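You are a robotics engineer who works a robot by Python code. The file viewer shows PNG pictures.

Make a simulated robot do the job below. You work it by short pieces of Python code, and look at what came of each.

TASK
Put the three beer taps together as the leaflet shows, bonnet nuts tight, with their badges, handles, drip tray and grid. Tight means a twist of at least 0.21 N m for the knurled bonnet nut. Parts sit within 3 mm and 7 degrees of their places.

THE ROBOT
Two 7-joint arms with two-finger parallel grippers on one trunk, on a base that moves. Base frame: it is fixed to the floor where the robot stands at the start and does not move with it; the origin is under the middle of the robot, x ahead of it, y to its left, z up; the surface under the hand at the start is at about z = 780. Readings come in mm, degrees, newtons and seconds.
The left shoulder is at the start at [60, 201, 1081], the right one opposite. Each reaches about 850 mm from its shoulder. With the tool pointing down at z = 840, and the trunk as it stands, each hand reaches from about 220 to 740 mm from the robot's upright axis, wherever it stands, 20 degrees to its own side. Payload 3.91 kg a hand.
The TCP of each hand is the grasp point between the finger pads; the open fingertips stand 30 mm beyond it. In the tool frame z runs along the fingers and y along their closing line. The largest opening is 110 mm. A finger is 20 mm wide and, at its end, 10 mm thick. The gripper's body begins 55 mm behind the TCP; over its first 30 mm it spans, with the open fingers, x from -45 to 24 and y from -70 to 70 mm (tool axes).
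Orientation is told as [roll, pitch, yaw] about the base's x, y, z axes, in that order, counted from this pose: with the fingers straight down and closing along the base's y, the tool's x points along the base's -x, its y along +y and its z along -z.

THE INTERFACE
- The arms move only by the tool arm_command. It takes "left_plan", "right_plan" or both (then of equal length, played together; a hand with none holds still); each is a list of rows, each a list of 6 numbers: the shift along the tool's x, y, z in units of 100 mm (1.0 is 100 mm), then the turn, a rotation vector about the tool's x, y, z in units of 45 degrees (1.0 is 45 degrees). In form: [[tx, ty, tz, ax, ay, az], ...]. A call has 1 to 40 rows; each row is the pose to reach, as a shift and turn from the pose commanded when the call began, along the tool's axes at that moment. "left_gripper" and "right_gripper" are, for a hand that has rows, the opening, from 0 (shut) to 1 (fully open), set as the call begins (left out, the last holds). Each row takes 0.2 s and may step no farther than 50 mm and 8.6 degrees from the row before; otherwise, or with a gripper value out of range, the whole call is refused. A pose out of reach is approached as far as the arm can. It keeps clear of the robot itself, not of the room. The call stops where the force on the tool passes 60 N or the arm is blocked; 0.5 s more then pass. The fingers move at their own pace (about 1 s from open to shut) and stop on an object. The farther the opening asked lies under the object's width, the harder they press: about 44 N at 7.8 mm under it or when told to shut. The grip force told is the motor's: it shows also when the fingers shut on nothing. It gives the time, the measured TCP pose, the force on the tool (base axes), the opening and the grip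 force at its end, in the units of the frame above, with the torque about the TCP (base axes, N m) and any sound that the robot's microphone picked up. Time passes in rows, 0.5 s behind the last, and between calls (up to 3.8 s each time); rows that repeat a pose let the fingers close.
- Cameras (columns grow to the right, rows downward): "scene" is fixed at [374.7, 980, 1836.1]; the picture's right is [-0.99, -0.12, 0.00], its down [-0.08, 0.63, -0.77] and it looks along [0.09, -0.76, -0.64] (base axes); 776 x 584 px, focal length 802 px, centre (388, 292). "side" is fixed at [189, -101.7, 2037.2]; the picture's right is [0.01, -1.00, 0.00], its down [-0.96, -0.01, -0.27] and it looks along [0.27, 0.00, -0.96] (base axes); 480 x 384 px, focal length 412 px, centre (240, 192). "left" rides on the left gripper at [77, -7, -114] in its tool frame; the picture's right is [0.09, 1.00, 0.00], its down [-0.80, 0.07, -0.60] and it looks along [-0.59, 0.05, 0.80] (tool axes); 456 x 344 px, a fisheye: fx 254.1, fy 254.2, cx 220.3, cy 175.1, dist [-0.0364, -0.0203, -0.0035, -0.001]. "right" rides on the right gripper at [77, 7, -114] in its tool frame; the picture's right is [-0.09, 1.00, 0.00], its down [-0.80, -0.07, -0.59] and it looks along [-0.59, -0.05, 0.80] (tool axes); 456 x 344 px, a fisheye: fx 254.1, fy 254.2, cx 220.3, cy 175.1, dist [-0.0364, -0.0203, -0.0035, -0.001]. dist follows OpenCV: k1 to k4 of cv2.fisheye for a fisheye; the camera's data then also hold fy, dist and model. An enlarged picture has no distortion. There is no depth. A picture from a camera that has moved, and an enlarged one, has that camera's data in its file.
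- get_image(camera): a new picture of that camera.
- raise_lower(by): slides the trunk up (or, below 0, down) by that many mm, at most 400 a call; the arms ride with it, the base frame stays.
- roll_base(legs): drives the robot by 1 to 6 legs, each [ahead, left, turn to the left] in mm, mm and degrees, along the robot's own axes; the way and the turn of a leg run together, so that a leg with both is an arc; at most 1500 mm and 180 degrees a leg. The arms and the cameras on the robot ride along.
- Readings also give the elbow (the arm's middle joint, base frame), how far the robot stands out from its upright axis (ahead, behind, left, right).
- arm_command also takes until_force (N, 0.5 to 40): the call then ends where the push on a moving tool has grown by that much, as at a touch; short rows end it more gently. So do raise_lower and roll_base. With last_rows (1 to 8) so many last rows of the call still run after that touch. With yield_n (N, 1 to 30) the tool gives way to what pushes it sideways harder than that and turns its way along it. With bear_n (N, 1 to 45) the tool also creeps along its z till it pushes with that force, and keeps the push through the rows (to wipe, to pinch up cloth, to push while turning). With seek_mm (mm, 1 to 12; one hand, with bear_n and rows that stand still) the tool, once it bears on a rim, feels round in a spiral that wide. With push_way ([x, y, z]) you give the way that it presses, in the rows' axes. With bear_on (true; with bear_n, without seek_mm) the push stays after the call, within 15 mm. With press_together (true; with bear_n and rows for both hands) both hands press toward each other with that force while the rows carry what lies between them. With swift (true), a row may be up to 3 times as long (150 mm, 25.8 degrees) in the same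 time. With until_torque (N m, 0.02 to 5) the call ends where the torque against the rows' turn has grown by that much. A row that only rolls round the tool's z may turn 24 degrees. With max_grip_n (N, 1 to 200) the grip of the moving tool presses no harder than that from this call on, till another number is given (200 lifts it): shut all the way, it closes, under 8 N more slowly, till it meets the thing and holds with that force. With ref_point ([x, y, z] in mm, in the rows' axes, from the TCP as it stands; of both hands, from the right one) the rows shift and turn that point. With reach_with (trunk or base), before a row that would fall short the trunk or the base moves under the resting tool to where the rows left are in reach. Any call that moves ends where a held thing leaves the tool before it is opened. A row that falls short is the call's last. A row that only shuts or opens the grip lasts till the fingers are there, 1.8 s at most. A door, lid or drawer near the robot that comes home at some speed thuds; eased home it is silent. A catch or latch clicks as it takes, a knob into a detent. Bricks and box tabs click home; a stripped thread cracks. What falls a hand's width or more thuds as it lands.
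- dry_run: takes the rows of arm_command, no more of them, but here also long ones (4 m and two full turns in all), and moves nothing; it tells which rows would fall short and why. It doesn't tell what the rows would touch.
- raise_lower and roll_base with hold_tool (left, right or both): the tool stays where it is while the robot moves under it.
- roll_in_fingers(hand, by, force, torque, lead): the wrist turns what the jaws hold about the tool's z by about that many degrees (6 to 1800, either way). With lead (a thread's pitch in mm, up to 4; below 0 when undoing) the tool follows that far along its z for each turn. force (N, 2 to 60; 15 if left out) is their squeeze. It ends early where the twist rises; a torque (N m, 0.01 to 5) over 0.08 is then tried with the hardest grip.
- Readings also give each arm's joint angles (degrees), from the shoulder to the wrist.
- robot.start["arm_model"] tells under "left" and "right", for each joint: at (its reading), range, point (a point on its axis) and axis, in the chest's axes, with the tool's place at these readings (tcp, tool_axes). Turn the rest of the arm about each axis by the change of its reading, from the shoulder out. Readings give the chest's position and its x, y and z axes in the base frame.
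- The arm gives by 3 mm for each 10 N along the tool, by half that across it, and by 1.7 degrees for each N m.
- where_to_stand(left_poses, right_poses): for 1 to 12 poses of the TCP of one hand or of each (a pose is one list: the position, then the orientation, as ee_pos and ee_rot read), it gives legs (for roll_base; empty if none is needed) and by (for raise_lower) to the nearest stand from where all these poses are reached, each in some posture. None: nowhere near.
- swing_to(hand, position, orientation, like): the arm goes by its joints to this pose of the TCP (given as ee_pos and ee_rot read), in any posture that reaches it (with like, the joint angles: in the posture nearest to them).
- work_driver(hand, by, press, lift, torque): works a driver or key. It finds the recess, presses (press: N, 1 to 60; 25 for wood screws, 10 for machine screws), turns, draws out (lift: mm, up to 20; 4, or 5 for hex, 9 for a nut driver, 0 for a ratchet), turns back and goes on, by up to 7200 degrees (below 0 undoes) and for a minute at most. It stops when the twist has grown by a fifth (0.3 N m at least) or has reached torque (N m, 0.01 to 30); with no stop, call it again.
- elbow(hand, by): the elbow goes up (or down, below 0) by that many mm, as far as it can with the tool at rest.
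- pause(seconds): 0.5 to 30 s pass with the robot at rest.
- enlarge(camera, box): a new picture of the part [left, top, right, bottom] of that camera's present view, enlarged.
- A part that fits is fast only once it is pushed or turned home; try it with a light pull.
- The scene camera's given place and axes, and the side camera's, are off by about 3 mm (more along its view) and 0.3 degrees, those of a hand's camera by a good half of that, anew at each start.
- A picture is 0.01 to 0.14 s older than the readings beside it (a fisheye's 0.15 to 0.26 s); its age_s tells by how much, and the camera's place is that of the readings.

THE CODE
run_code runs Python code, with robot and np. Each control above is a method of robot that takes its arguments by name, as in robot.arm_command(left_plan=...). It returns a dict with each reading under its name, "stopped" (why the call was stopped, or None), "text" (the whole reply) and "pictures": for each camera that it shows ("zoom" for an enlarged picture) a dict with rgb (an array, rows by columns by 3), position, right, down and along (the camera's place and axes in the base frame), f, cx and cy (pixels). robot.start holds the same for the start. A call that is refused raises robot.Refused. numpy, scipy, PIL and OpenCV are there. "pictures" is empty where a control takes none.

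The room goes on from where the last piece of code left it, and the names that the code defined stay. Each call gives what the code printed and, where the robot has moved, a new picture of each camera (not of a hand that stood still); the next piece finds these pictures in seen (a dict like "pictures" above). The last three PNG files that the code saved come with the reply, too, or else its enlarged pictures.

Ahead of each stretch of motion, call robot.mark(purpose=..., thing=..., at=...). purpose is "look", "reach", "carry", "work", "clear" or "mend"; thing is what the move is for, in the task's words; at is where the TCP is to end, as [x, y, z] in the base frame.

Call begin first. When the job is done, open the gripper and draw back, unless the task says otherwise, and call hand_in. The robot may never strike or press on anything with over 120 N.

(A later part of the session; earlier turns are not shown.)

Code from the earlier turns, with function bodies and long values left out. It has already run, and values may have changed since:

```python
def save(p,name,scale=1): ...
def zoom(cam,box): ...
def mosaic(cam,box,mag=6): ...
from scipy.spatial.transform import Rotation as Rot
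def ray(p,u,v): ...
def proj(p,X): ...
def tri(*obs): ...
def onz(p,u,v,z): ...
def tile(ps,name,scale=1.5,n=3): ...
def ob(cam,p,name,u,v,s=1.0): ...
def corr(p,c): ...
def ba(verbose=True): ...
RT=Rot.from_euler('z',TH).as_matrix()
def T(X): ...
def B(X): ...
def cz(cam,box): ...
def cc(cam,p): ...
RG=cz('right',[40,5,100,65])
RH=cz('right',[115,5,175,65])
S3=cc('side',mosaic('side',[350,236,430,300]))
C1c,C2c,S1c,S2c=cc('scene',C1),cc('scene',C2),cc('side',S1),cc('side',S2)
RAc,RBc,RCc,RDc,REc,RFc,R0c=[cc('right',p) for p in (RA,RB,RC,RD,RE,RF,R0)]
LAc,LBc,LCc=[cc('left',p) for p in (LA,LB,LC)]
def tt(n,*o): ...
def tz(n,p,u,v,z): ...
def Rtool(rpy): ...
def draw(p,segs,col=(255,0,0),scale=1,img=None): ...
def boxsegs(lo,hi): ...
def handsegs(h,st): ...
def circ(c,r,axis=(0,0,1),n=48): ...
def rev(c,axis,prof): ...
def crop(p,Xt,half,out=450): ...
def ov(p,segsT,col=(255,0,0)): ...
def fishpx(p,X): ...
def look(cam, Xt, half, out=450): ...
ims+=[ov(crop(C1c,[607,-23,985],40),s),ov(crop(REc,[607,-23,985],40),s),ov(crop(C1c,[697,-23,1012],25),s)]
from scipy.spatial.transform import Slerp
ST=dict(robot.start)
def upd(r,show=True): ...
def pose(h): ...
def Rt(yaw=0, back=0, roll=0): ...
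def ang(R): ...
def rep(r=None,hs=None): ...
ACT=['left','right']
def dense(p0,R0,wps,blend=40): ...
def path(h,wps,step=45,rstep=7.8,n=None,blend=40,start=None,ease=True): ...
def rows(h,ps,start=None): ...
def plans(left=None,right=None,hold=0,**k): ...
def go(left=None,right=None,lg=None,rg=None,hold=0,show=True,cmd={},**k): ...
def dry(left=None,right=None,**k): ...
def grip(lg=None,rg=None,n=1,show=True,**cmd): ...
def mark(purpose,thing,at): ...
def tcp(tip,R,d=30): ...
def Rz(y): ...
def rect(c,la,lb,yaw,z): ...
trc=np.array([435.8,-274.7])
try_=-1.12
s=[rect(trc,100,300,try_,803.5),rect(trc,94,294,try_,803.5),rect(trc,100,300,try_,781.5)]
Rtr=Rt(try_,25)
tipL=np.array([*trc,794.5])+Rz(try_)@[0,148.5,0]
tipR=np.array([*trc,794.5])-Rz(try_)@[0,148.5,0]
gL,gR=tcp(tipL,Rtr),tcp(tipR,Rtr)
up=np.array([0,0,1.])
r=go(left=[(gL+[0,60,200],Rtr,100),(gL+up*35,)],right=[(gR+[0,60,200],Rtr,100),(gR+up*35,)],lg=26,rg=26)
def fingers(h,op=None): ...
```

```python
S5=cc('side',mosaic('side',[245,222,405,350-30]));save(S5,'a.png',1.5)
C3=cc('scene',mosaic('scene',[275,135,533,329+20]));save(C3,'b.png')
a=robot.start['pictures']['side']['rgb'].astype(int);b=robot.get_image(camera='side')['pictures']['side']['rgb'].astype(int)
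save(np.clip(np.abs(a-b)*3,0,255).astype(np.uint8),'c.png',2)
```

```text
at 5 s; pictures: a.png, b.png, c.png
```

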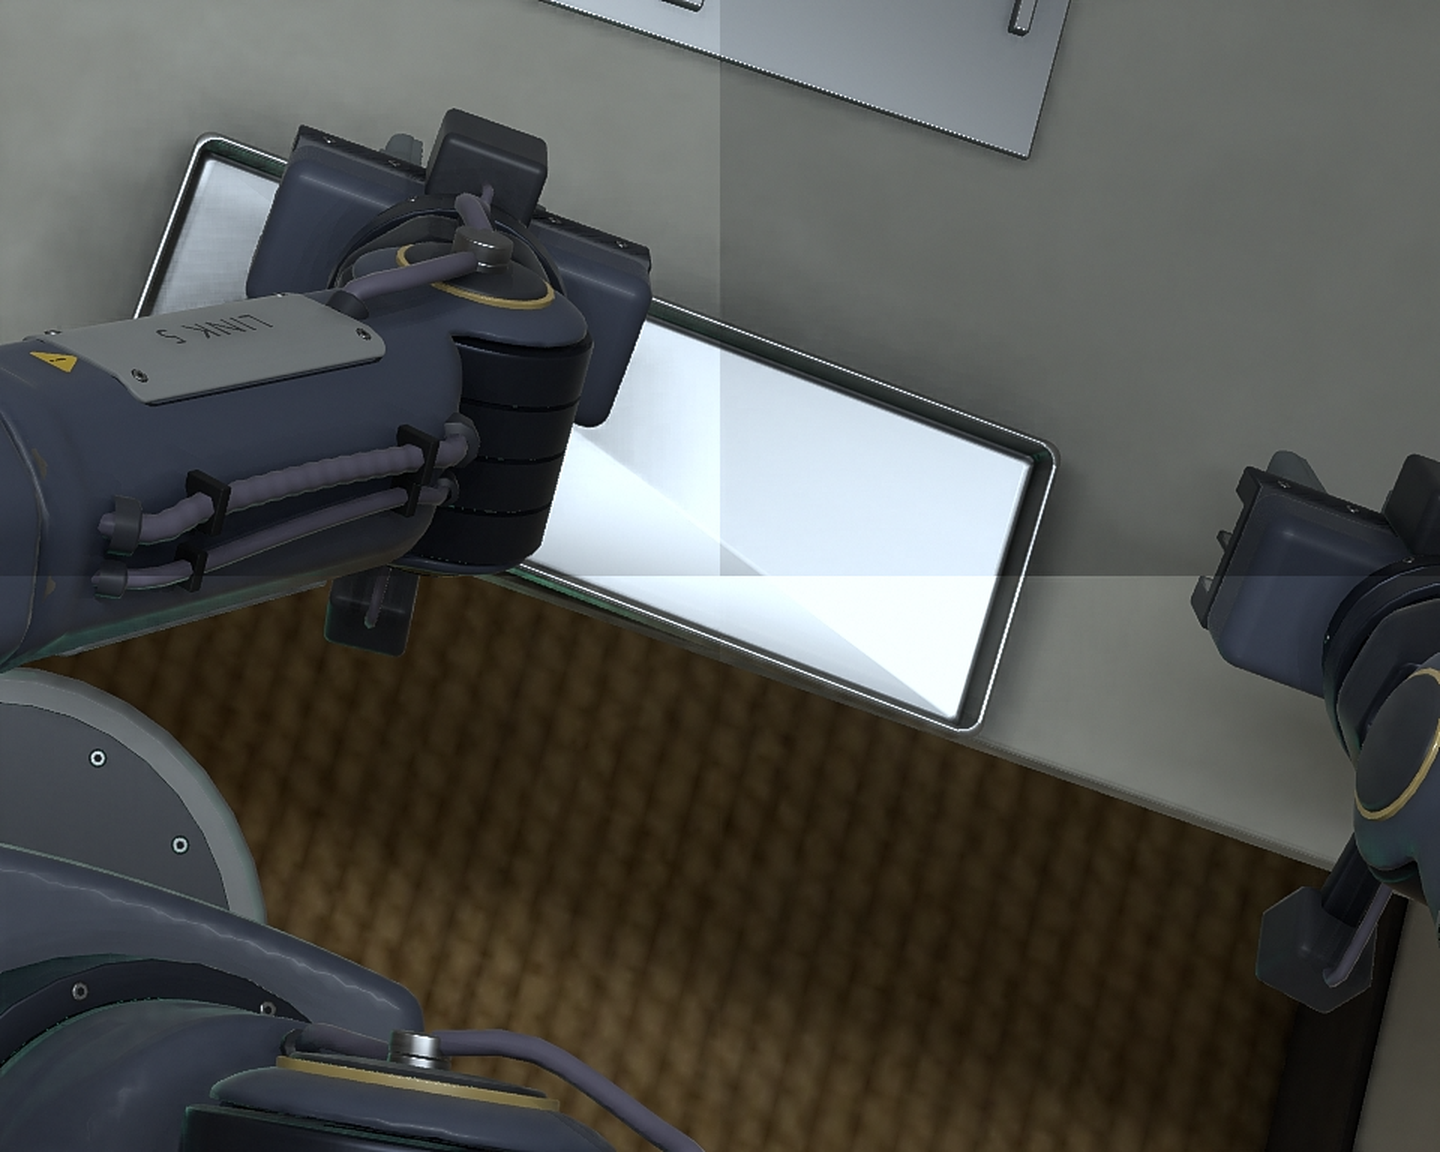

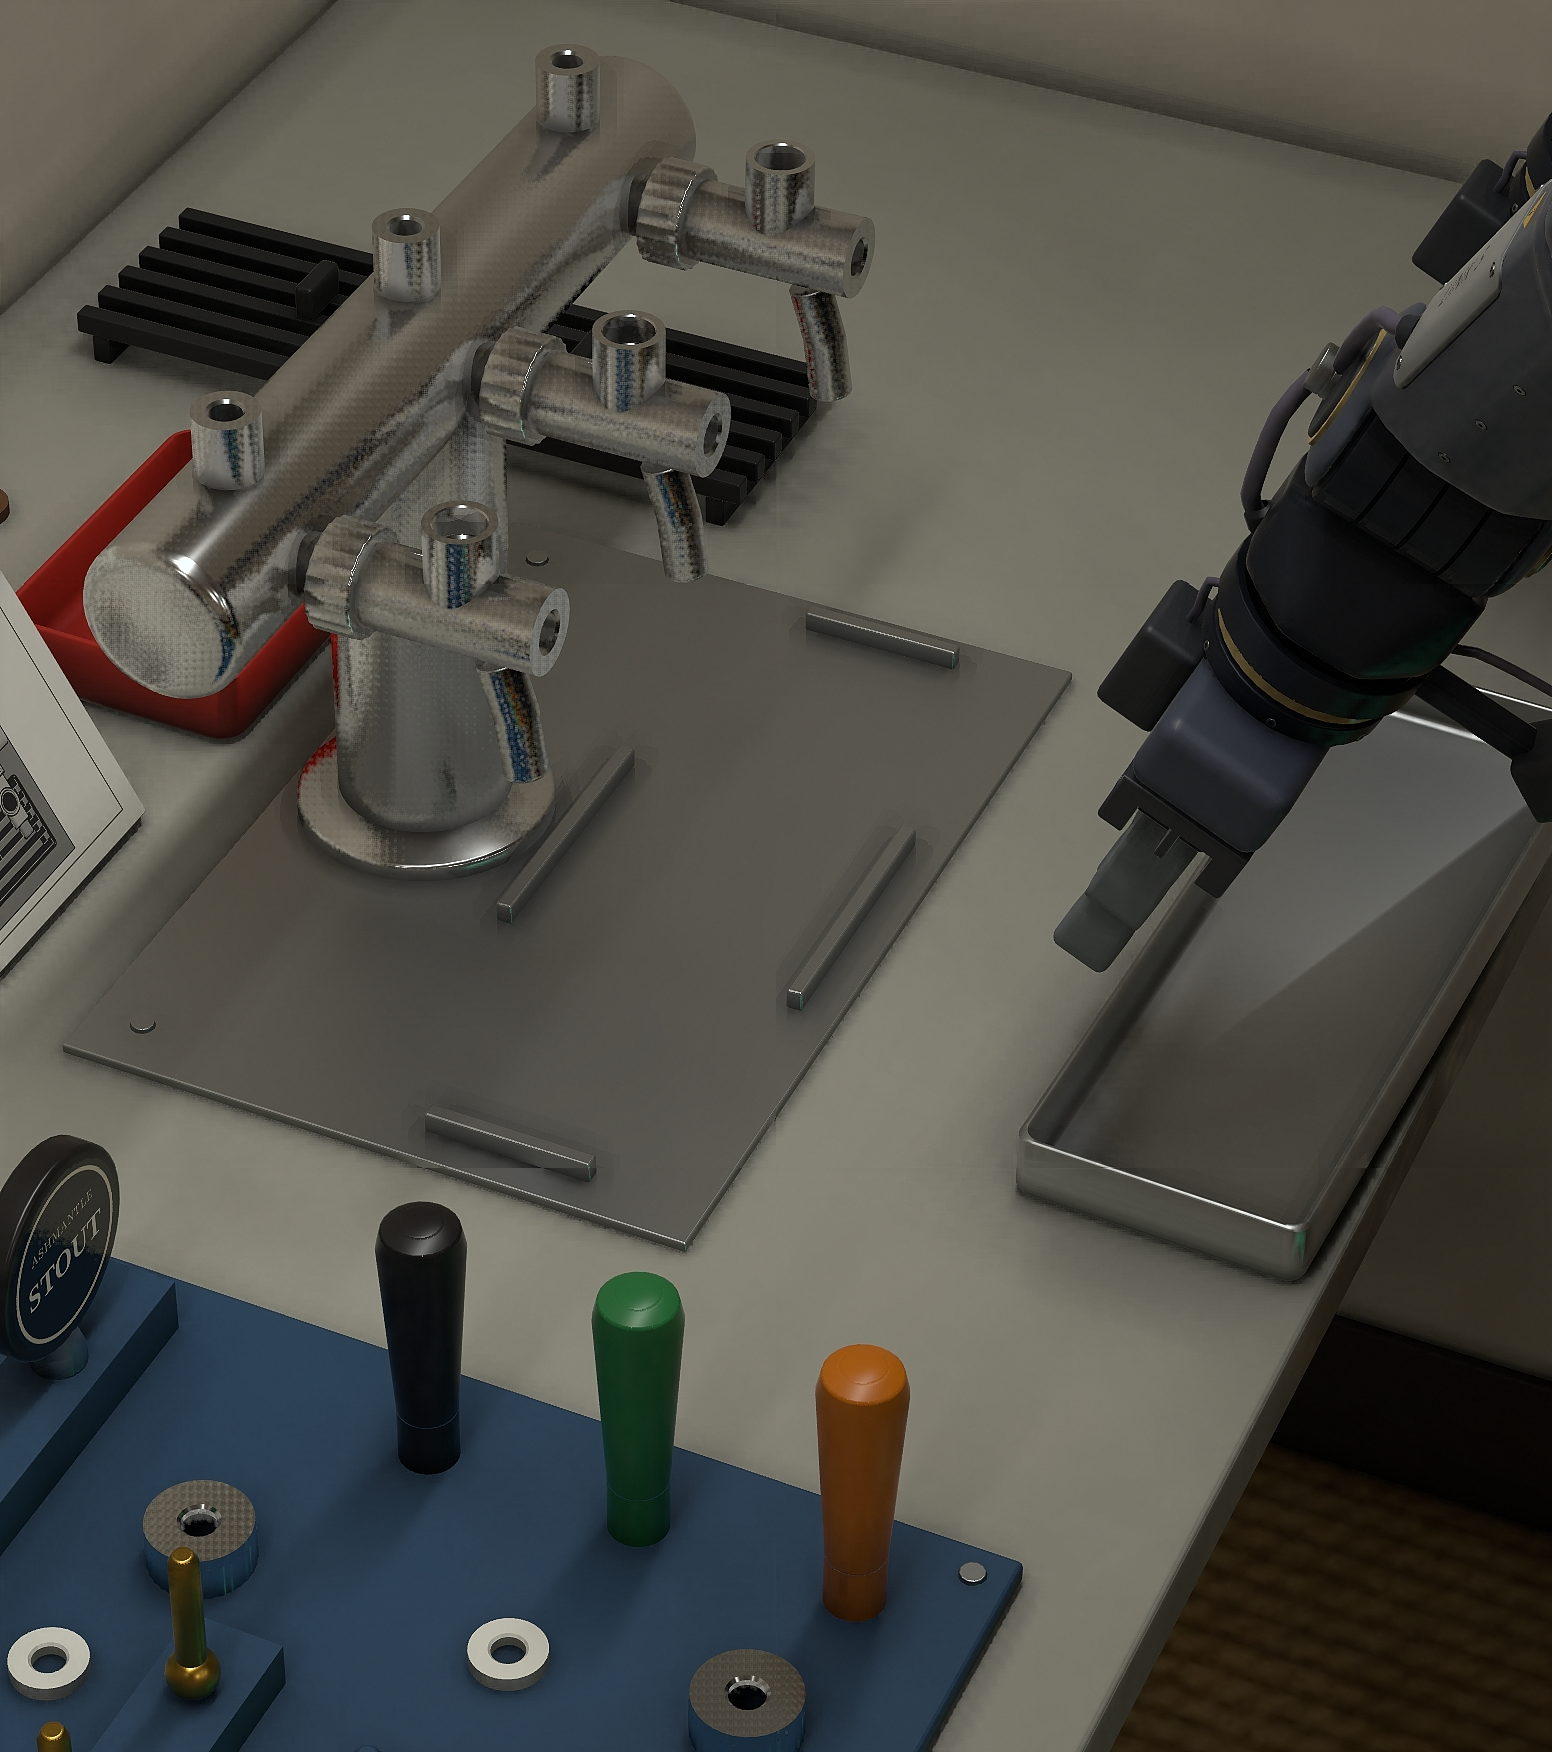

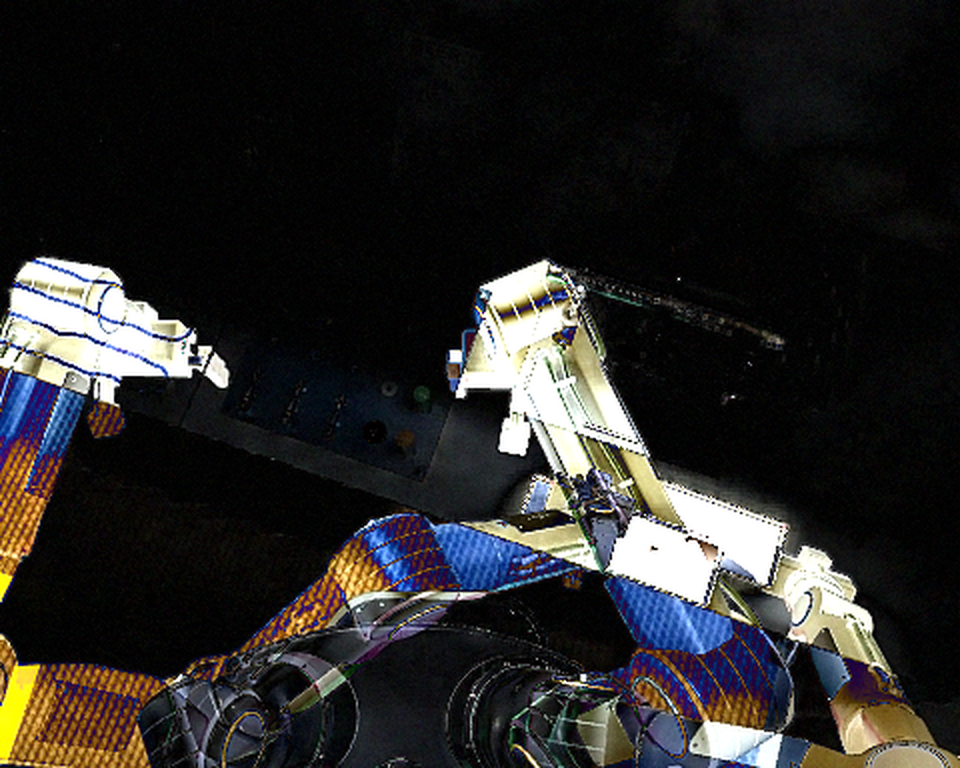

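```python
k=1.5
q=[tz('BR',S5,1057/k,445/k,803.5),tz('FR',S5,975/k,738/k,803.5),tz('BL',S5,205/k,130/k,803.5),tz('FL',C3,1304,1232,803.5)]
tz('BL',C3,1020,1135,803.5)
trc=np.mean(q,0)[:2]; d=(q[2]-q[0])+(q[3]-q[1]); try_=-np.degrees(np.arctan2(d[0],d[1]));print(trc,try_)
s=[rect(trc,100,300,try_,803.5),rect(trc,94,294,try_,803.5),rect(trc,100,300,try_,782)]
pk=[rect([589,-144],104,304,0,792),rect([589,-144],104,304,0,785.5)]
S6=cc('side',mosaic('side',[245,115,405,243]))
Lz=look('left',[trc[0]+35,trc[1]+140,800],45,680);Rz_=look('right',[trc[0]+35,trc[1]-140,800],45,680)
tile([ov(Lz,s),ov(Rz_,s),ov(crop(S5,[trc[0],trc[1]-130,795],65,680),s),ov(crop(C3,[trc[0],trc[1]+130,795],65,680),s)],'a.png',1,2)
tile([ov(crop(S6,[589,-144,790],185,900),pk),ov(crop(C3,[589,-130,790],130,900),pk)],'b.png',1,2)
Rtr=Rt(try_,25)
tipL=np.array([*trc,795])+Rz(try_)@[0,148.5,0];tipR=np.array([*trc,795])-Rz(try_)@[0,148.5,0]
gL,gR=tcp(tipL,Rtr),tcp(tipR,Rtr);print(gL,gR)
dry(left=[(gL+up*35,Rtr),(gL,),(gL+up*20,),(gL+[200,40,20],)],right=[(gR+up*35,Rtr),(gR,),(gR+up*20,),(gR+[200,40,20],)])
```

```text
BR [ 424.29 -341.42  803.5 ]
FR [ 325.91 -339.39  803.5 ]
BL [433.46 -46.04 803.5 ]
FL [335.34 -43.01 803.5 ]
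BL [433.07 -47.46 803.5 ]
[ 379.75 -192.47] -1.8005657997027211
[371.74 -43.64 822.19] [ 362.41 -340.49  822.19]
9 rows: every row is in reach
at 5 s; pictures: scene, side, a.png, b.png
```

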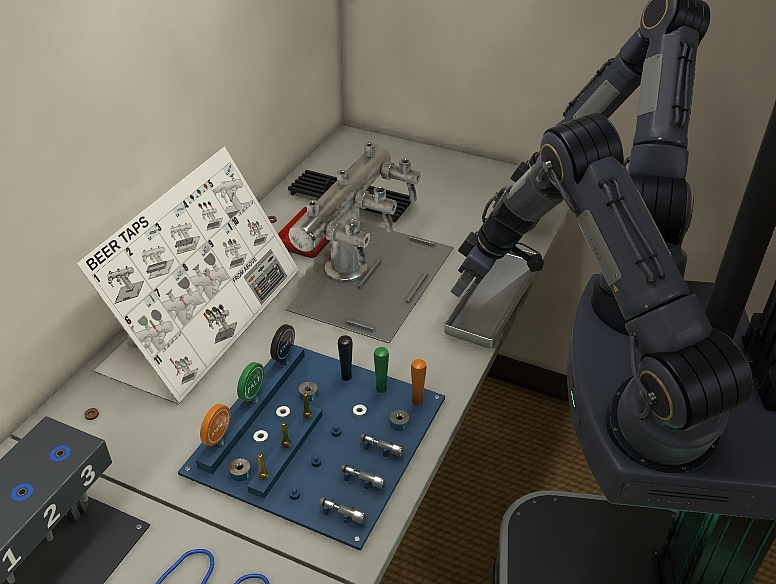

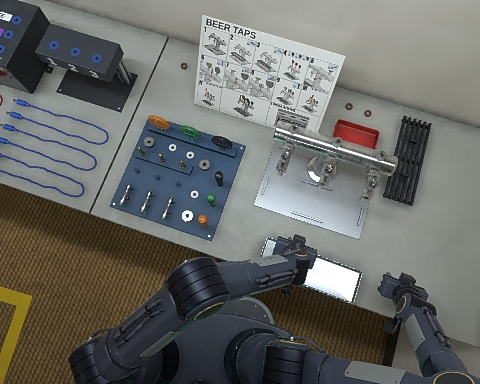

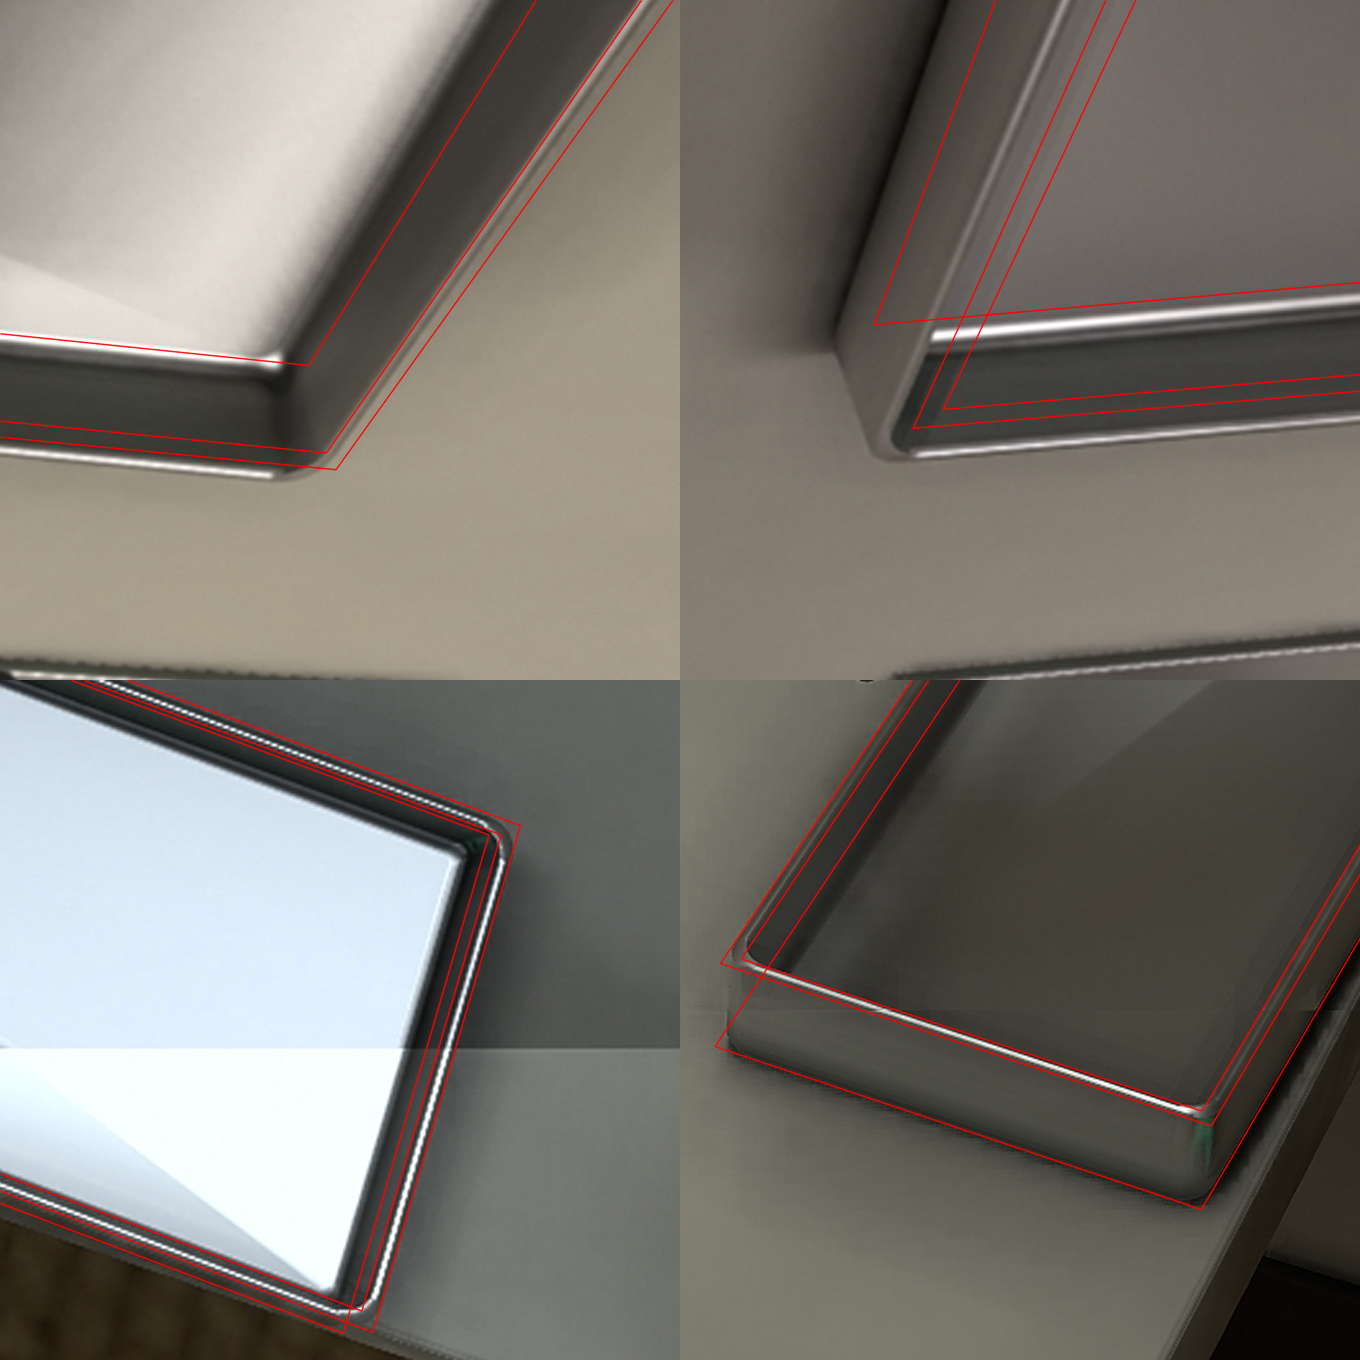

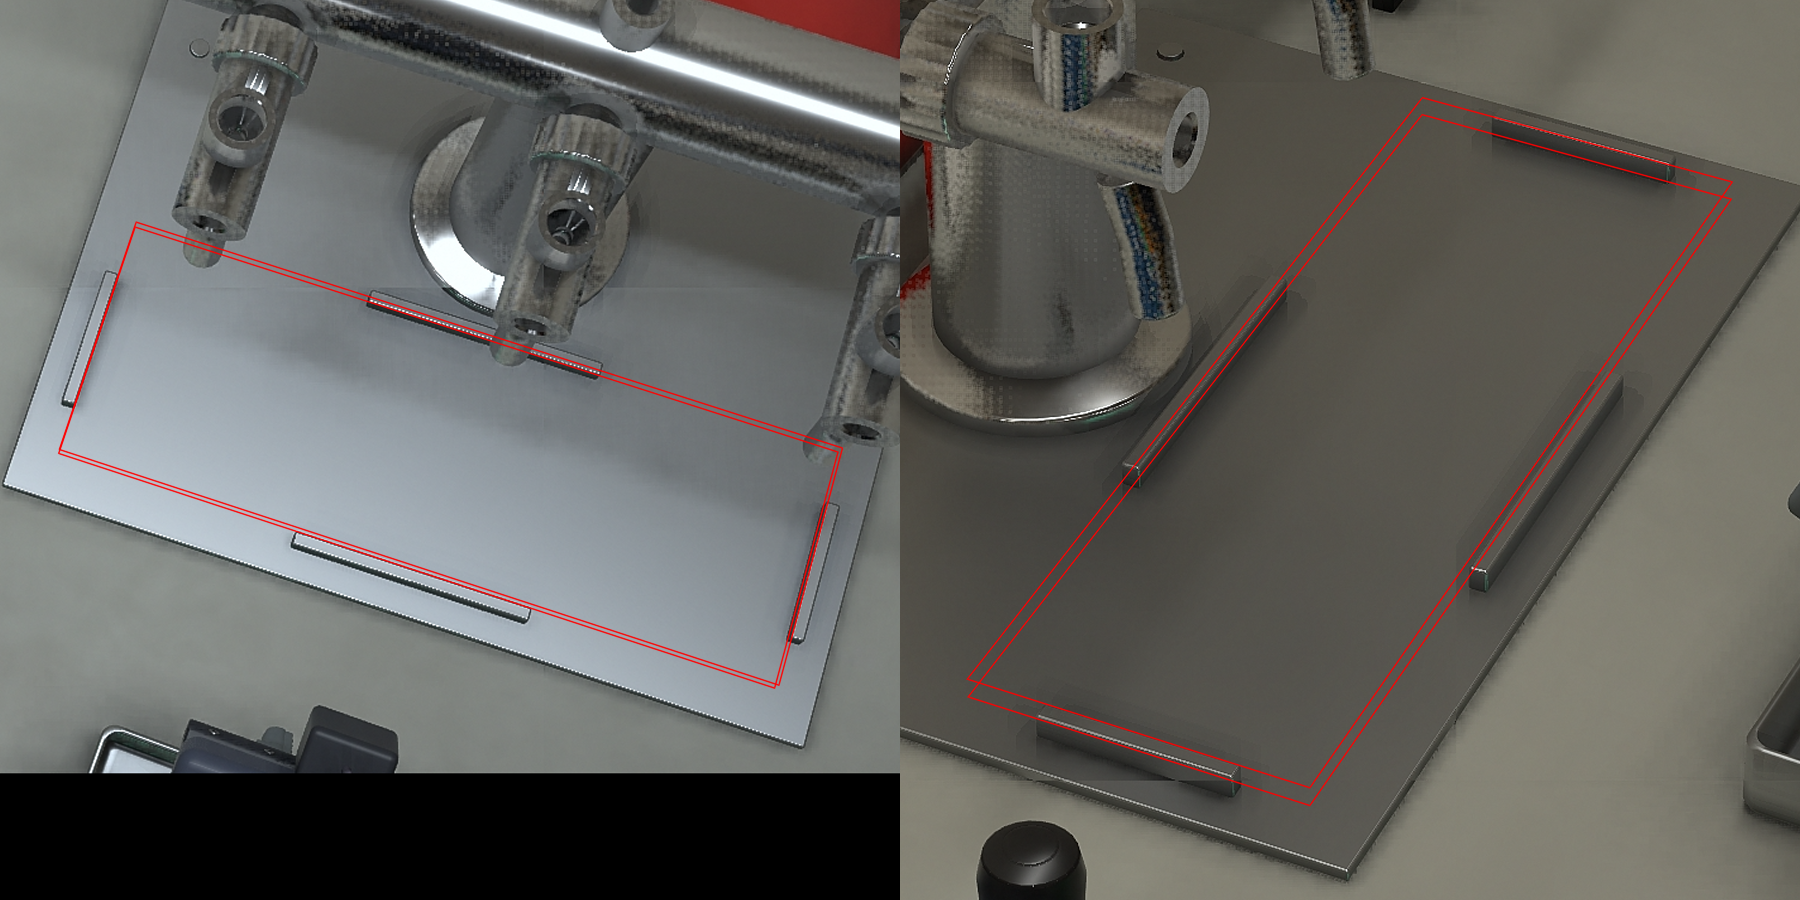

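```python
def fingermodel(h,op=None,pR=None):
    p,R=pR or pose(h);o=(ST[h+'_opening'] if op is None else op)/2
    ss=boxsegs([-10,o,15],[10,o+10,30])+boxsegs([-10,-o-10,15],[10,-o,30])+boxsegs([-24,-55,-97],[24,55,-55])
    return [x@R.T+p for x in ss]
ims=[]
for h in ('left','right'):
    p,R=pose(h)
    for c in('scene','side'): ims.append(ov(look(c,p-R[:,2]*30,80,700),fingermodel(h)))
tile(ims,'a.png',1,2)
```

```text
at 5 s; pictures: a.png
```

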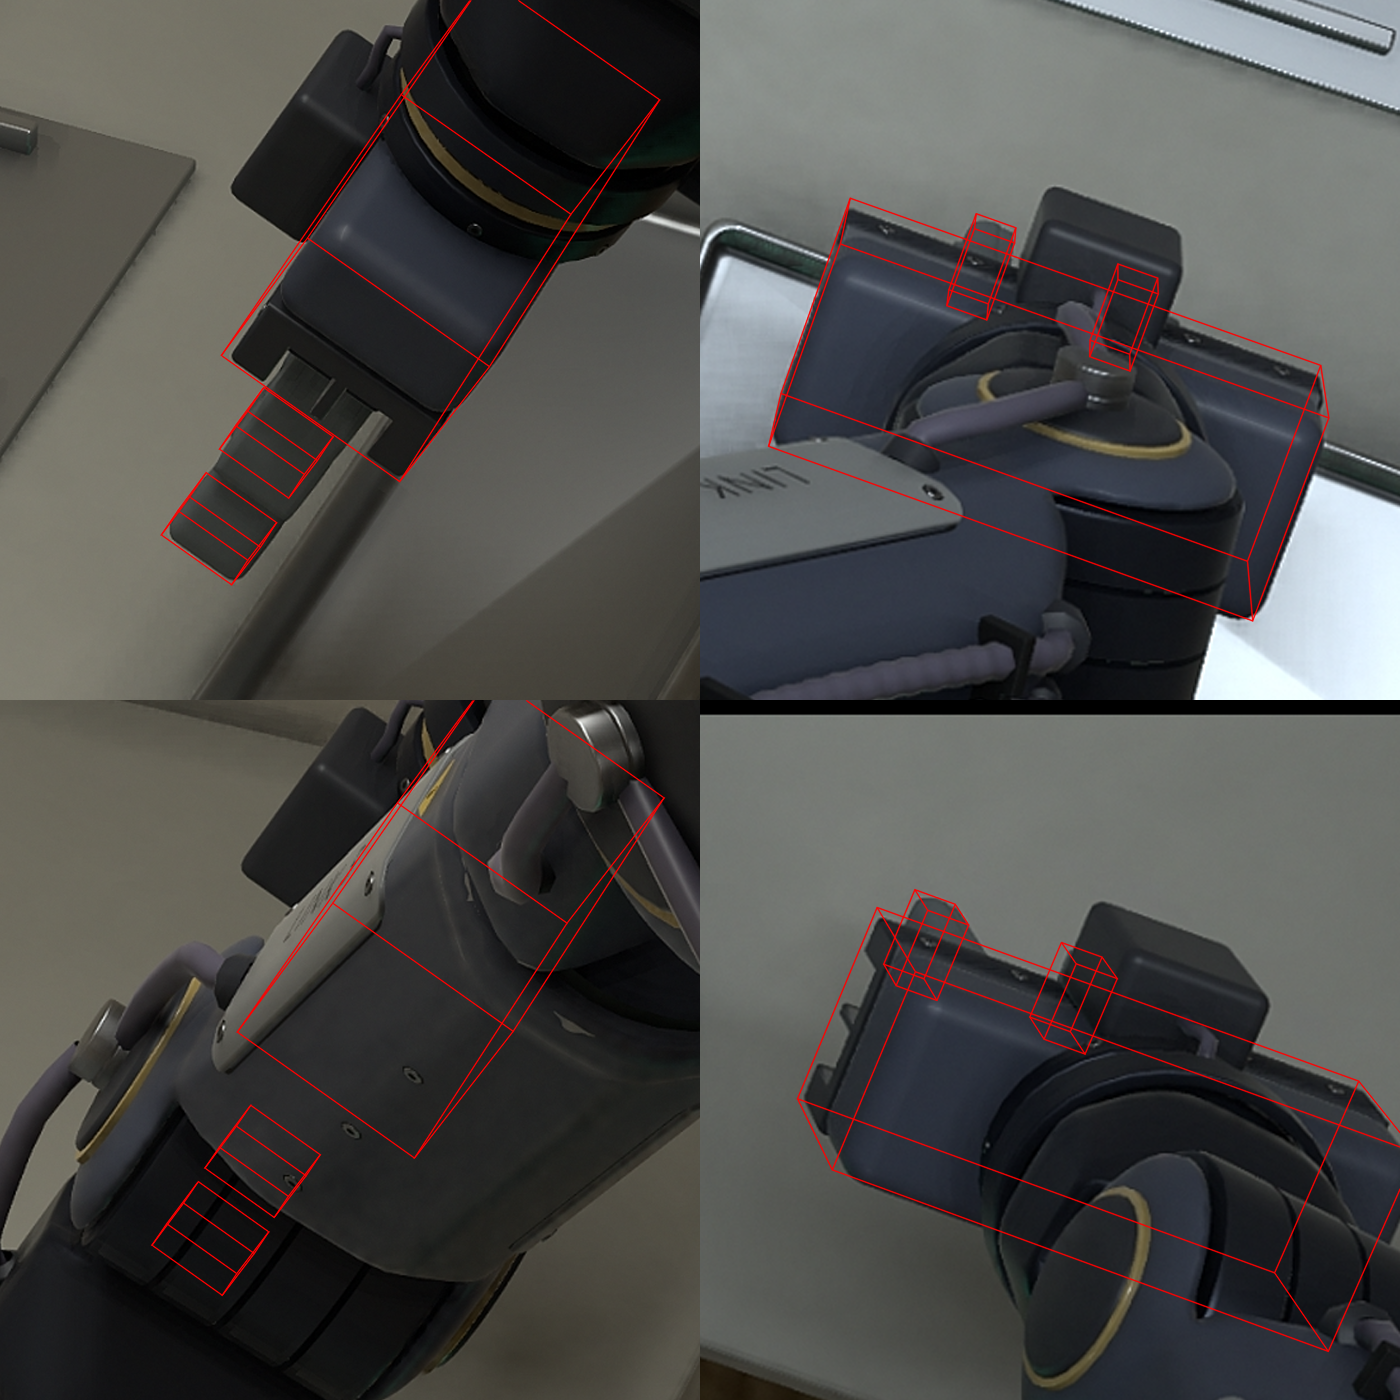

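```python
gL+=[1,0,0];gR+=[1,0,0]
mark('reach','drip tray',gR)
r=go(left=[(gL+up*33,Rtr,20),(gL,)],right=[(gR+up*33,Rtr,20),(gR,)],step=30)
print(gL,gR)
tile([ov(look('left',tipL+up*5,50,600),s+fingers('left')),ov(look('right',tipR+up*5,50,600),s+fingers('right')),ov(look('scene',tipL+up*5,60,600),s+fingers('left'))],'a.png',1,3)
```

```text
left p [371.48 -43.02 819.5 ] rpy [ -0.   -25.4   -1.65] F [-1.01 -0.12 -0.1 ] M [-0.01 -0.01  0.04] open 25.7 gf 0.2
  right p [ 361.59 -340.61  823.4 ] rpy [  0.   -24.8   -1.35] F [-0.79 -0.15 -0.6 ] M [0.01 0.01 0.03] open 26.2 gf 0.1
  stopped: None ["left joints allow a turn about the tool's z of: [290.0, -200.0]", "right joints allow a turn about the tool's z of: [140.0, -280.0]"]
[372.74 -43.64 822.19] [ 363.41 -340.49  822.19]
at 7 s; pictures: scene, right, left, side, a.png
```

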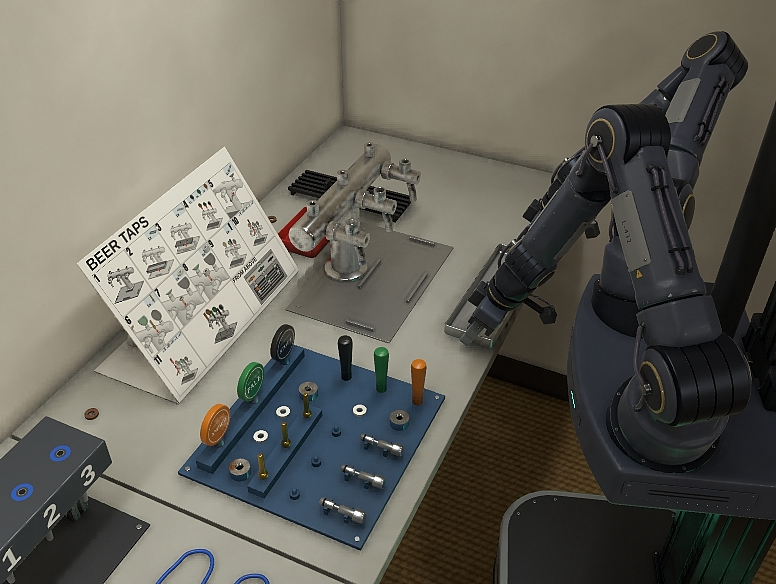

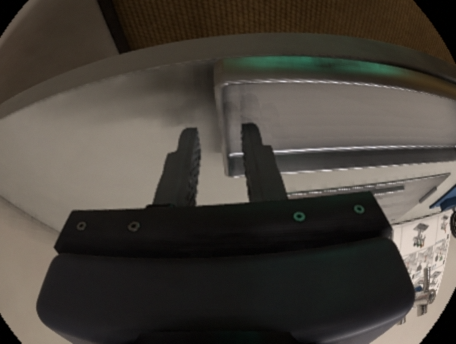

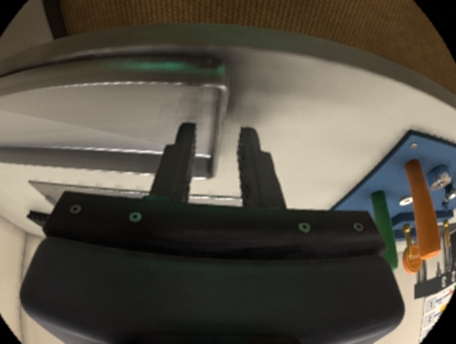

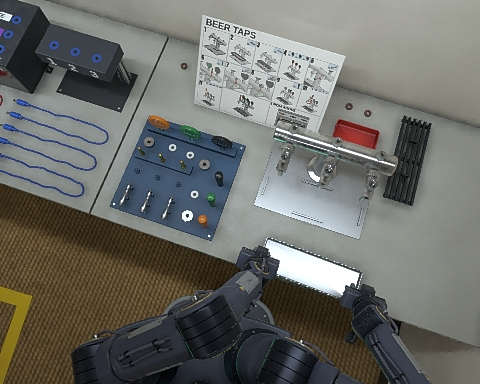

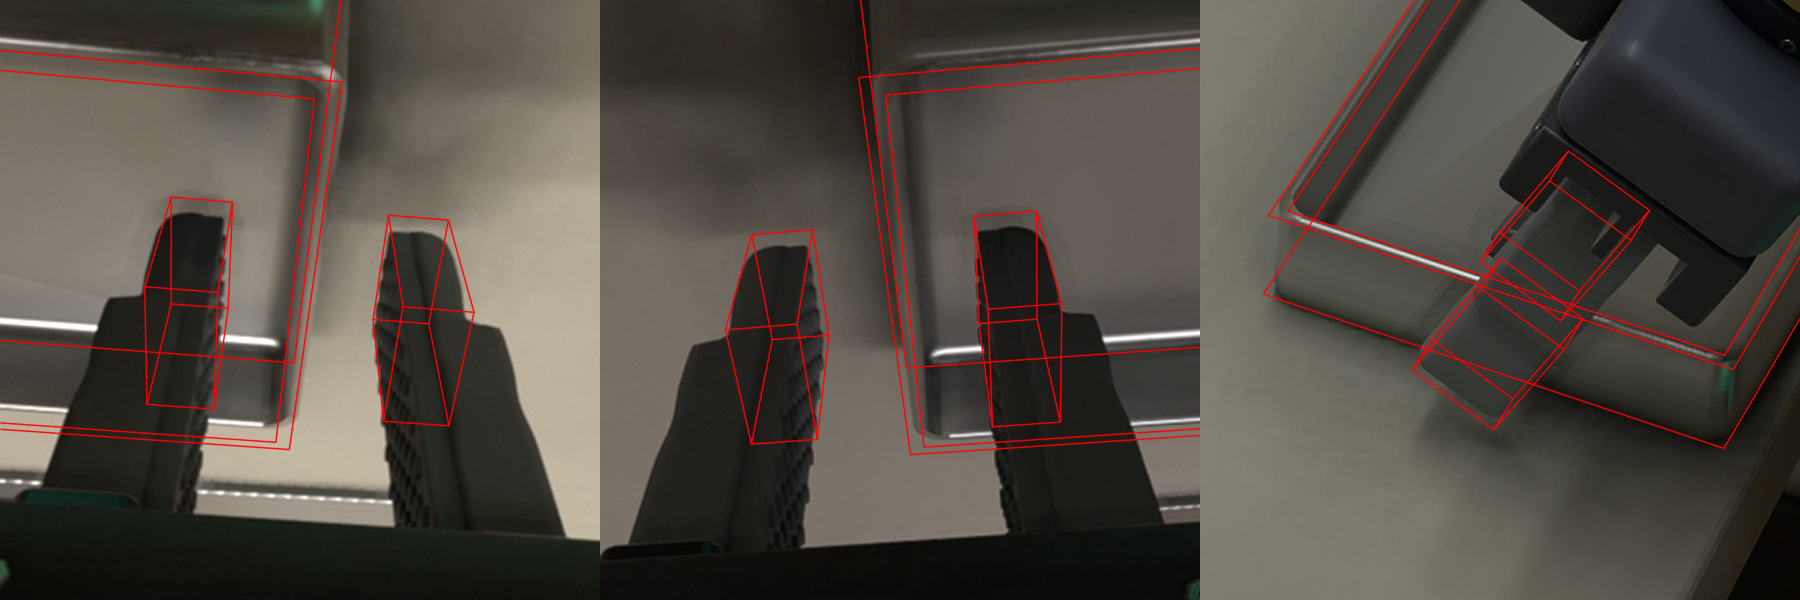

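```python
r=robot.get_image(camera='left');print(r.keys());print(r['text'])
def campose(h):
    p=robot.get_image(camera=h)['pictures'][h]
    M=np.stack([p['right'],p['down'],p['along']],1);U,_,Vt=np.linalg.svd(M)
    return np.array(p['position'],float),U@Vt
MOUNT={}
for h in('left','right'):
    p=robot.start['pictures'][h];M=np.stack([p['right'],p['down'],p['along']],1);U,_,Vt=np.linalg.svd(M);M=U@Vt
    R=Rtool(robot.start[h+'_ee_rot']);MOUNT[h]=(R.T@(p['position']-np.array(robot.start[h+'_ee_pos'])),R.T@M);print(MOUNT[h])
def settled(h):
    c,M=campose(h);R=M@MOUNT[h][1].T;return T(c-R@MOUNT[h][0]),RT.T@R
for h in('left','right'):
    p,R=settled(h);print(h,p,ang(R),pose(h)[0])
tile([ov(look('left',tipL+up*5,50,600),s+fingermodel('left',pR=settled('left'))),ov(look('right',tipR+up*5,50,600),s+fingermodel('right',pR=settled('right'))),ov(look('scene',tipL+up*5,60,600),s+fingermodel('left',pR=settled('left')))],'a.png',1,3)
```

```text
dict_keys(['stopped', 'text', 'taken', 'pictures'])
taken
(array([  77.2,   -6.3, -115.9]), array([[ 0.09, -0.8 , -0.59],
       [ 1.  ,  0.07,  0.05],
       [ 0.  , -0.59,  0.8 ]]))
(array([  76.49,    6.33, -114.08]), array([[-0.09, -0.8 , -0.59],
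       [ 1.  , -0.07, -0.05],
       [-0.  , -0.59,  0.8 ]]))
left [374.05 -42.8  819.02] [  0.07 -25.35  -1.65] [371.48 -43.02 819.5 ]
right [ 361.78 -340.35  824.07] [ -0.22 -24.95  -1.36] [ 361.59 -340.61  823.4 ]
at 7 s; pictures: a.png
```

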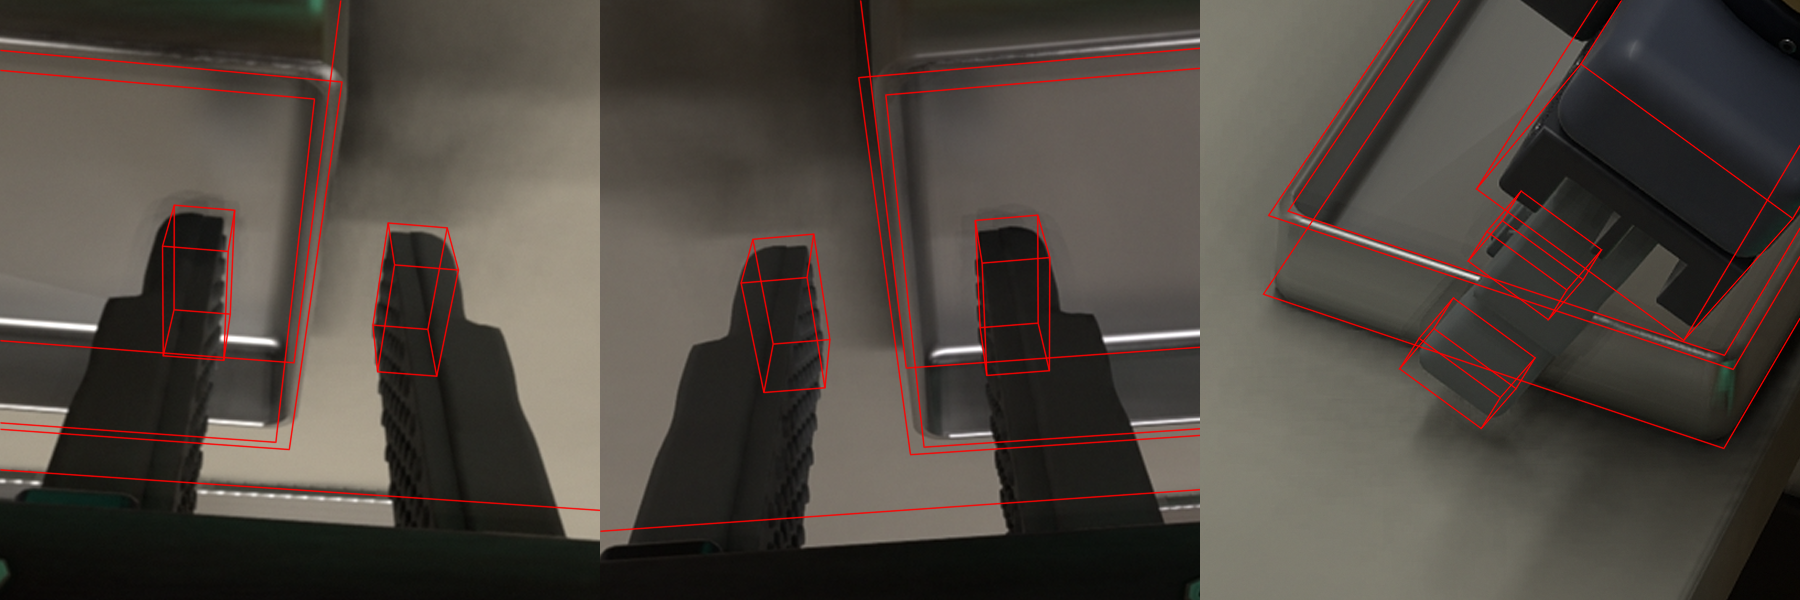

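```python
def H4(p,R): M=np.eye(4);M[:3,:3]=R;M[:3,3]=p;return M
def rd(pos,rot): return H4(T(pos),RT.T@Rtool(rot))
def reading(h): return T(ST[h+'_ee_pos']), RT.T@Rtool(ST[h+'_ee_rot'])
for h,sg in(('left',-1),('right',1)):
    MOUNT[h]=(np.array([77,7*sg,-114.]),MOUNT[h][1])
M1={'left':rd([365.1,-253.2,859.9],[0.2,-24.7,-19.3]),'right':rd([267.0,-532.5,853.6],[0.3,-25.0,-19.6])}
G1={'left':H4([426.03,-125.98,856.69],Rt(-1.12,25)),'right':H4([420.22,-422.92,856.69],Rt(-1.12,25))}
G2={'left':H4(gL,Rtr),'right':H4(gR,Rtr)}
def fromcam(h,p):
    M=np.stack([p['right'],p['down'],p['along']],1);U,_,Vt=np.linalg.svd(M);R=(U@Vt)@MOUNT[h][1].T
    return H4(T(np.array(p['position'])-R@MOUNT[h][0]),RT.T@R)
CMD={};COV={}
for h,zz in(('left',Lz),('right',Rz_)):
    M0=rd(robot.start[h+'_ee_pos'],robot.start[h+'_ee_rot'])
    D1=np.linalg.inv(M0)@G1[h];D2=np.linalg.inv(M1[h])@G2[h]
    est=[M0@D1@D2,fromcam(h,robot.start['pictures'][h])@D1@D2,M1[h]@D2,fromcam(h,zz['raw'])@D2,H4(*reading(h)),H4(*settled(h))]
    for e in est: print(h,e[:3,3],ang(e[:3,:3]))
    CMD[h]=(np.mean([e[:3,3] for e in est],0),Rot.from_matrix([e[:3,:3] for e in est]).mean().as_matrix())
    print(' mean',CMD[h][0],ang(CMD[h][1]))
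```

```text
left [373.24 -42.82 818.43] [ -0.2  -25.3   -1.77]
left [372.83 -42.22 820.33] [ -0.2  -25.3   -1.77]
left [372.74 -43.64 822.19] [  0.  -25.   -1.8]
left [372.41 -42.07 821.58] [  0.03 -24.93  -1.7 ]
left [371.48 -43.02 819.5 ] [ -0.   -25.4   -1.65]
left [373.07 -42.08 820.65] [  0.07 -25.35  -1.65]
 mean [372.63 -42.64 820.45] [ -0.05 -25.21  -1.72]
right [ 363.74 -340.93  824.9 ] [ -0.3  -25.    -1.47]
right [ 364.44 -341.4   824.97] [ -0.3  -25.    -1.47]
right [ 363.41 -340.49  822.19] [  0.  -25.   -1.8]
right [ 363.05 -341.6   823.7 ] [ -0.22 -24.97  -1.58]
right [ 361.59 -340.61  823.4 ] [  0.   -24.8   -1.35]
right [ 362.2  -341.03  824.35] [ -0.22 -24.95  -1.36]
 mean [ 363.07 -341.01  823.92] [ -0.17 -24.96  -1.51]
at 7 s; pictures: none, as the robot has not moved
```

```python
def pose(h): return CMD[h][0].copy(),CMD[h][1].copy()
COV={h:[np.eye(3)*0.25,0.01] for h in CMD}
def kf(h,p,R,sp=0.9,sr=0.16):
    Pp,Pr=COV[h];c,Rc=CMD[h]
    K=Pp@np.linalg.inv(Pp+np.eye(3)*sp**2);c=c+K@(p-c);Pp=(np.eye(3)-K)@Pp
    k=Pr/(Pr+sr**2);Rc=Rot.from_rotvec(k*Rot.from_matrix(R@Rc.T).as_rotvec()).as_matrix()@Rc;Pr*=1-k
    CMD[h]=(c,Rc);COV[h]=[Pp,Pr]
LOG=[]
def absorb(h,r,lost=None):
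    # lost: direction(s) along which the commanded pose is no longer known
    if lost is not None:
        if isinstance(lost,str): COV[h]=[COV[h][0]+np.eye(3)*1e4,1e4]
        else:
            d=np.array(lost,float);d/=np.linalg.norm(d);COV[h][0]=COV[h][0]+np.outer(d,d)*1e4+np.eye(3)*0.15;COV[h][1]+=0.003
    F=np.linalg.norm(ST[h+'_contact_force'])
    sp=0.9+0.25*max(F-2,0)
    pre=pose(h);kf(h,*reading(h),sp=sp)
    e=None
    if r.get('pictures') and h in r['pictures']:
        e=fromcam(h,r['pictures'][h]);kf(h,e[:3,3],e[:3,:3],sp=sp+0.3,sr=0.3)
    LOG.append((h,pre,reading(h),e))
def rep(r=None,hs=None):
    for h in hs or ACT:
        p,R=pose(h);q,Q=reading(h)
        print(' ',h,'p',p,'rpy',ang(R),'| read-p',np.round(q-p,1),np.round(np.degrees(Rot.from_matrix(Q@R.T).as_rotvec()),1),'F',np.round(T(ST[h+'_contact_force']),1),'M',T(ST[h+'_wrist_torque']),'open',ST[h+'_opening'],'gf',ST[h+'_grasp_force'])
    if r is not None:
        extra=[l for l in r['text'].split('\n') if not l.startswith(('left_','right_','time_s','trunk','robot x','stands','chest','left joints','right joints'))]
        if r.get('stopped') or extra: print('  stopped:',r.get('stopped'),extra)
def run(pl,lg=None,rg=None,show=True,lost=None,**cmd):
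    a={h+'_plan':rows(h,ps) for h,ps in pl.items()}
    if lg is not None: a['left_gripper']=float(np.clip(lg/110,0,1))
    if rg is not None: a['right_gripper']=float(np.clip(rg/110,0,1))
    r=upd(robot.arm_command(**a,**cmd),False)
    for h,ps in pl.items():
        p0=CMD[h][0];L=np.linalg.norm(ps[-1][0]-p0);CMD[h]=(ps[-1][0].copy(),ps[-1][1].copy())
        COV[h][0]=COV[h][0]+np.eye(3)*(0.01+(L*0.0012)**2);COV[h][1]+=0.0002+(L*0.0001)**2
        ls=lost
        if r['stopped'] and ls is None:
            dd=[ps[i][0]-p0 for i in range(len(ps))];dn=dd[-1]/max(np.linalg.norm(dd[-1]),1e-9)
            ls=dn if max(np.linalg.norm(np.cross(x,dn)) for x in dd)<1.5 and L>1 else 'all'
        absorb(h,r,ls)
    if show: rep(r,list(pl))
    return r
def mk(left=None,right=None,hold=0,pre=0,**k):
    d={h:w for h,w in (('left',left),('right',right)) if w is not None}
    n=max(len(path(h,w,**k)) for h,w in d.items());out={}
    for h,w in d.items():
        ps=path(h,w,n=n,**k);out[h]=[pose(h)]*pre+ps+[ps[-1]]*hold
    return out
def go(left=None,right=None,lg=None,rg=None,hold=0,pre=0,show=True,cmd={},lost=None,**k):
    return run(mk(left,right,hold,pre,**k),lg,rg,show,lost,**cmd)
def grip(lg=None,rg=None,n=1,show=True,**cmd):
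    return run({h:[pose(h)]*n for h,g in(('left',lg),('right',rg)) if g is not None},lg,rg,show,**cmd)
mark('reach','drip tray',gR)
r=grip(lg=0,rg=0)
assert 0.5<ST['left_opening']<6 or ST['left_grasp_force']>20
trc=trc+[0.5,0.8]
Mtray=H4([*trc,782],Rz(try_)); REL={h:np.linalg.inv(Mtray)@H4(*pose(h)) for h in('left','right')}
def trayto(c,yaw): 
    M=H4(c,Rz(yaw));return {h:((M@REL[h])[:3,3],(M@REL[h])[:3,:3]) for h in REL}
w1=trayto([*trc,782+28],try_);w2=trayto([589.5,-144,785.5+26],0);w3=trayto([589.5,-144,785.5+10],0)
mark('carry','drip tray',w3['right'][0])
r=go(left=[w1['left']+(14,),w2['left']+(14,),w3['left']],right=[w1['right']+(14,),w2['right']+(14,),w3['right']],step=24,hold=1)
s=[rect([589.5,-144],100,300,0,795.5+21.5),rect([589.5,-144],100,300,0,795.5)]
tile([ov(look('scene',[589,0,800],75,700),s),ov(look('side',[589,-144,800],110,700),s),ov(look('left',[575,0,795],45,700),s),ov(look('right',[575,-290,795],45,700),s)],'a.png',1,2)
```

```text
left p [372.51 -42.76 820.66] rpy [ -0.04 -25.27  -1.7 ] | read-p [-0.6 -0.6  1. ] [ 0.  -0.1  0.1] F [-1.3  0.1  2.6] M [-0.    0.14 -0.03] open 2.5 gf 44.2
  right p [ 362.81 -340.81  823.89] rpy [ -0.12 -24.91  -1.49] | read-p [-0.8  0.6 -0.1] [0.1 0.1 0.1] F [ 1.2  0.2 -0.2] M [ 0.03  0.03 -0.1 ] open 2.5 gf 44.4
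  left p [577.01   4.4  834.22] rpy [ -0.1  -25.27   0.09] | read-p [-0.2 -0.5  0.2] [-0.2 -0.  -0.1] F [-0.4 -0.3 -1.5] M [ 0.06 -0.33  0.06] open 2.5 gf 43.7
  right p [ 576.67 -293.68  837.11] rpy [ -0.09 -24.88   0.3 ] | read-p [-0.2 -0.2 -0.8] [ 0.1  0.1 -0. ] F [ 0.9  0.2 -1.5] M [ 0.01  0.4  -0.11] open 2.5 gf 43.6
at 10 s; pictures: scene, right, left, side, a.png
```

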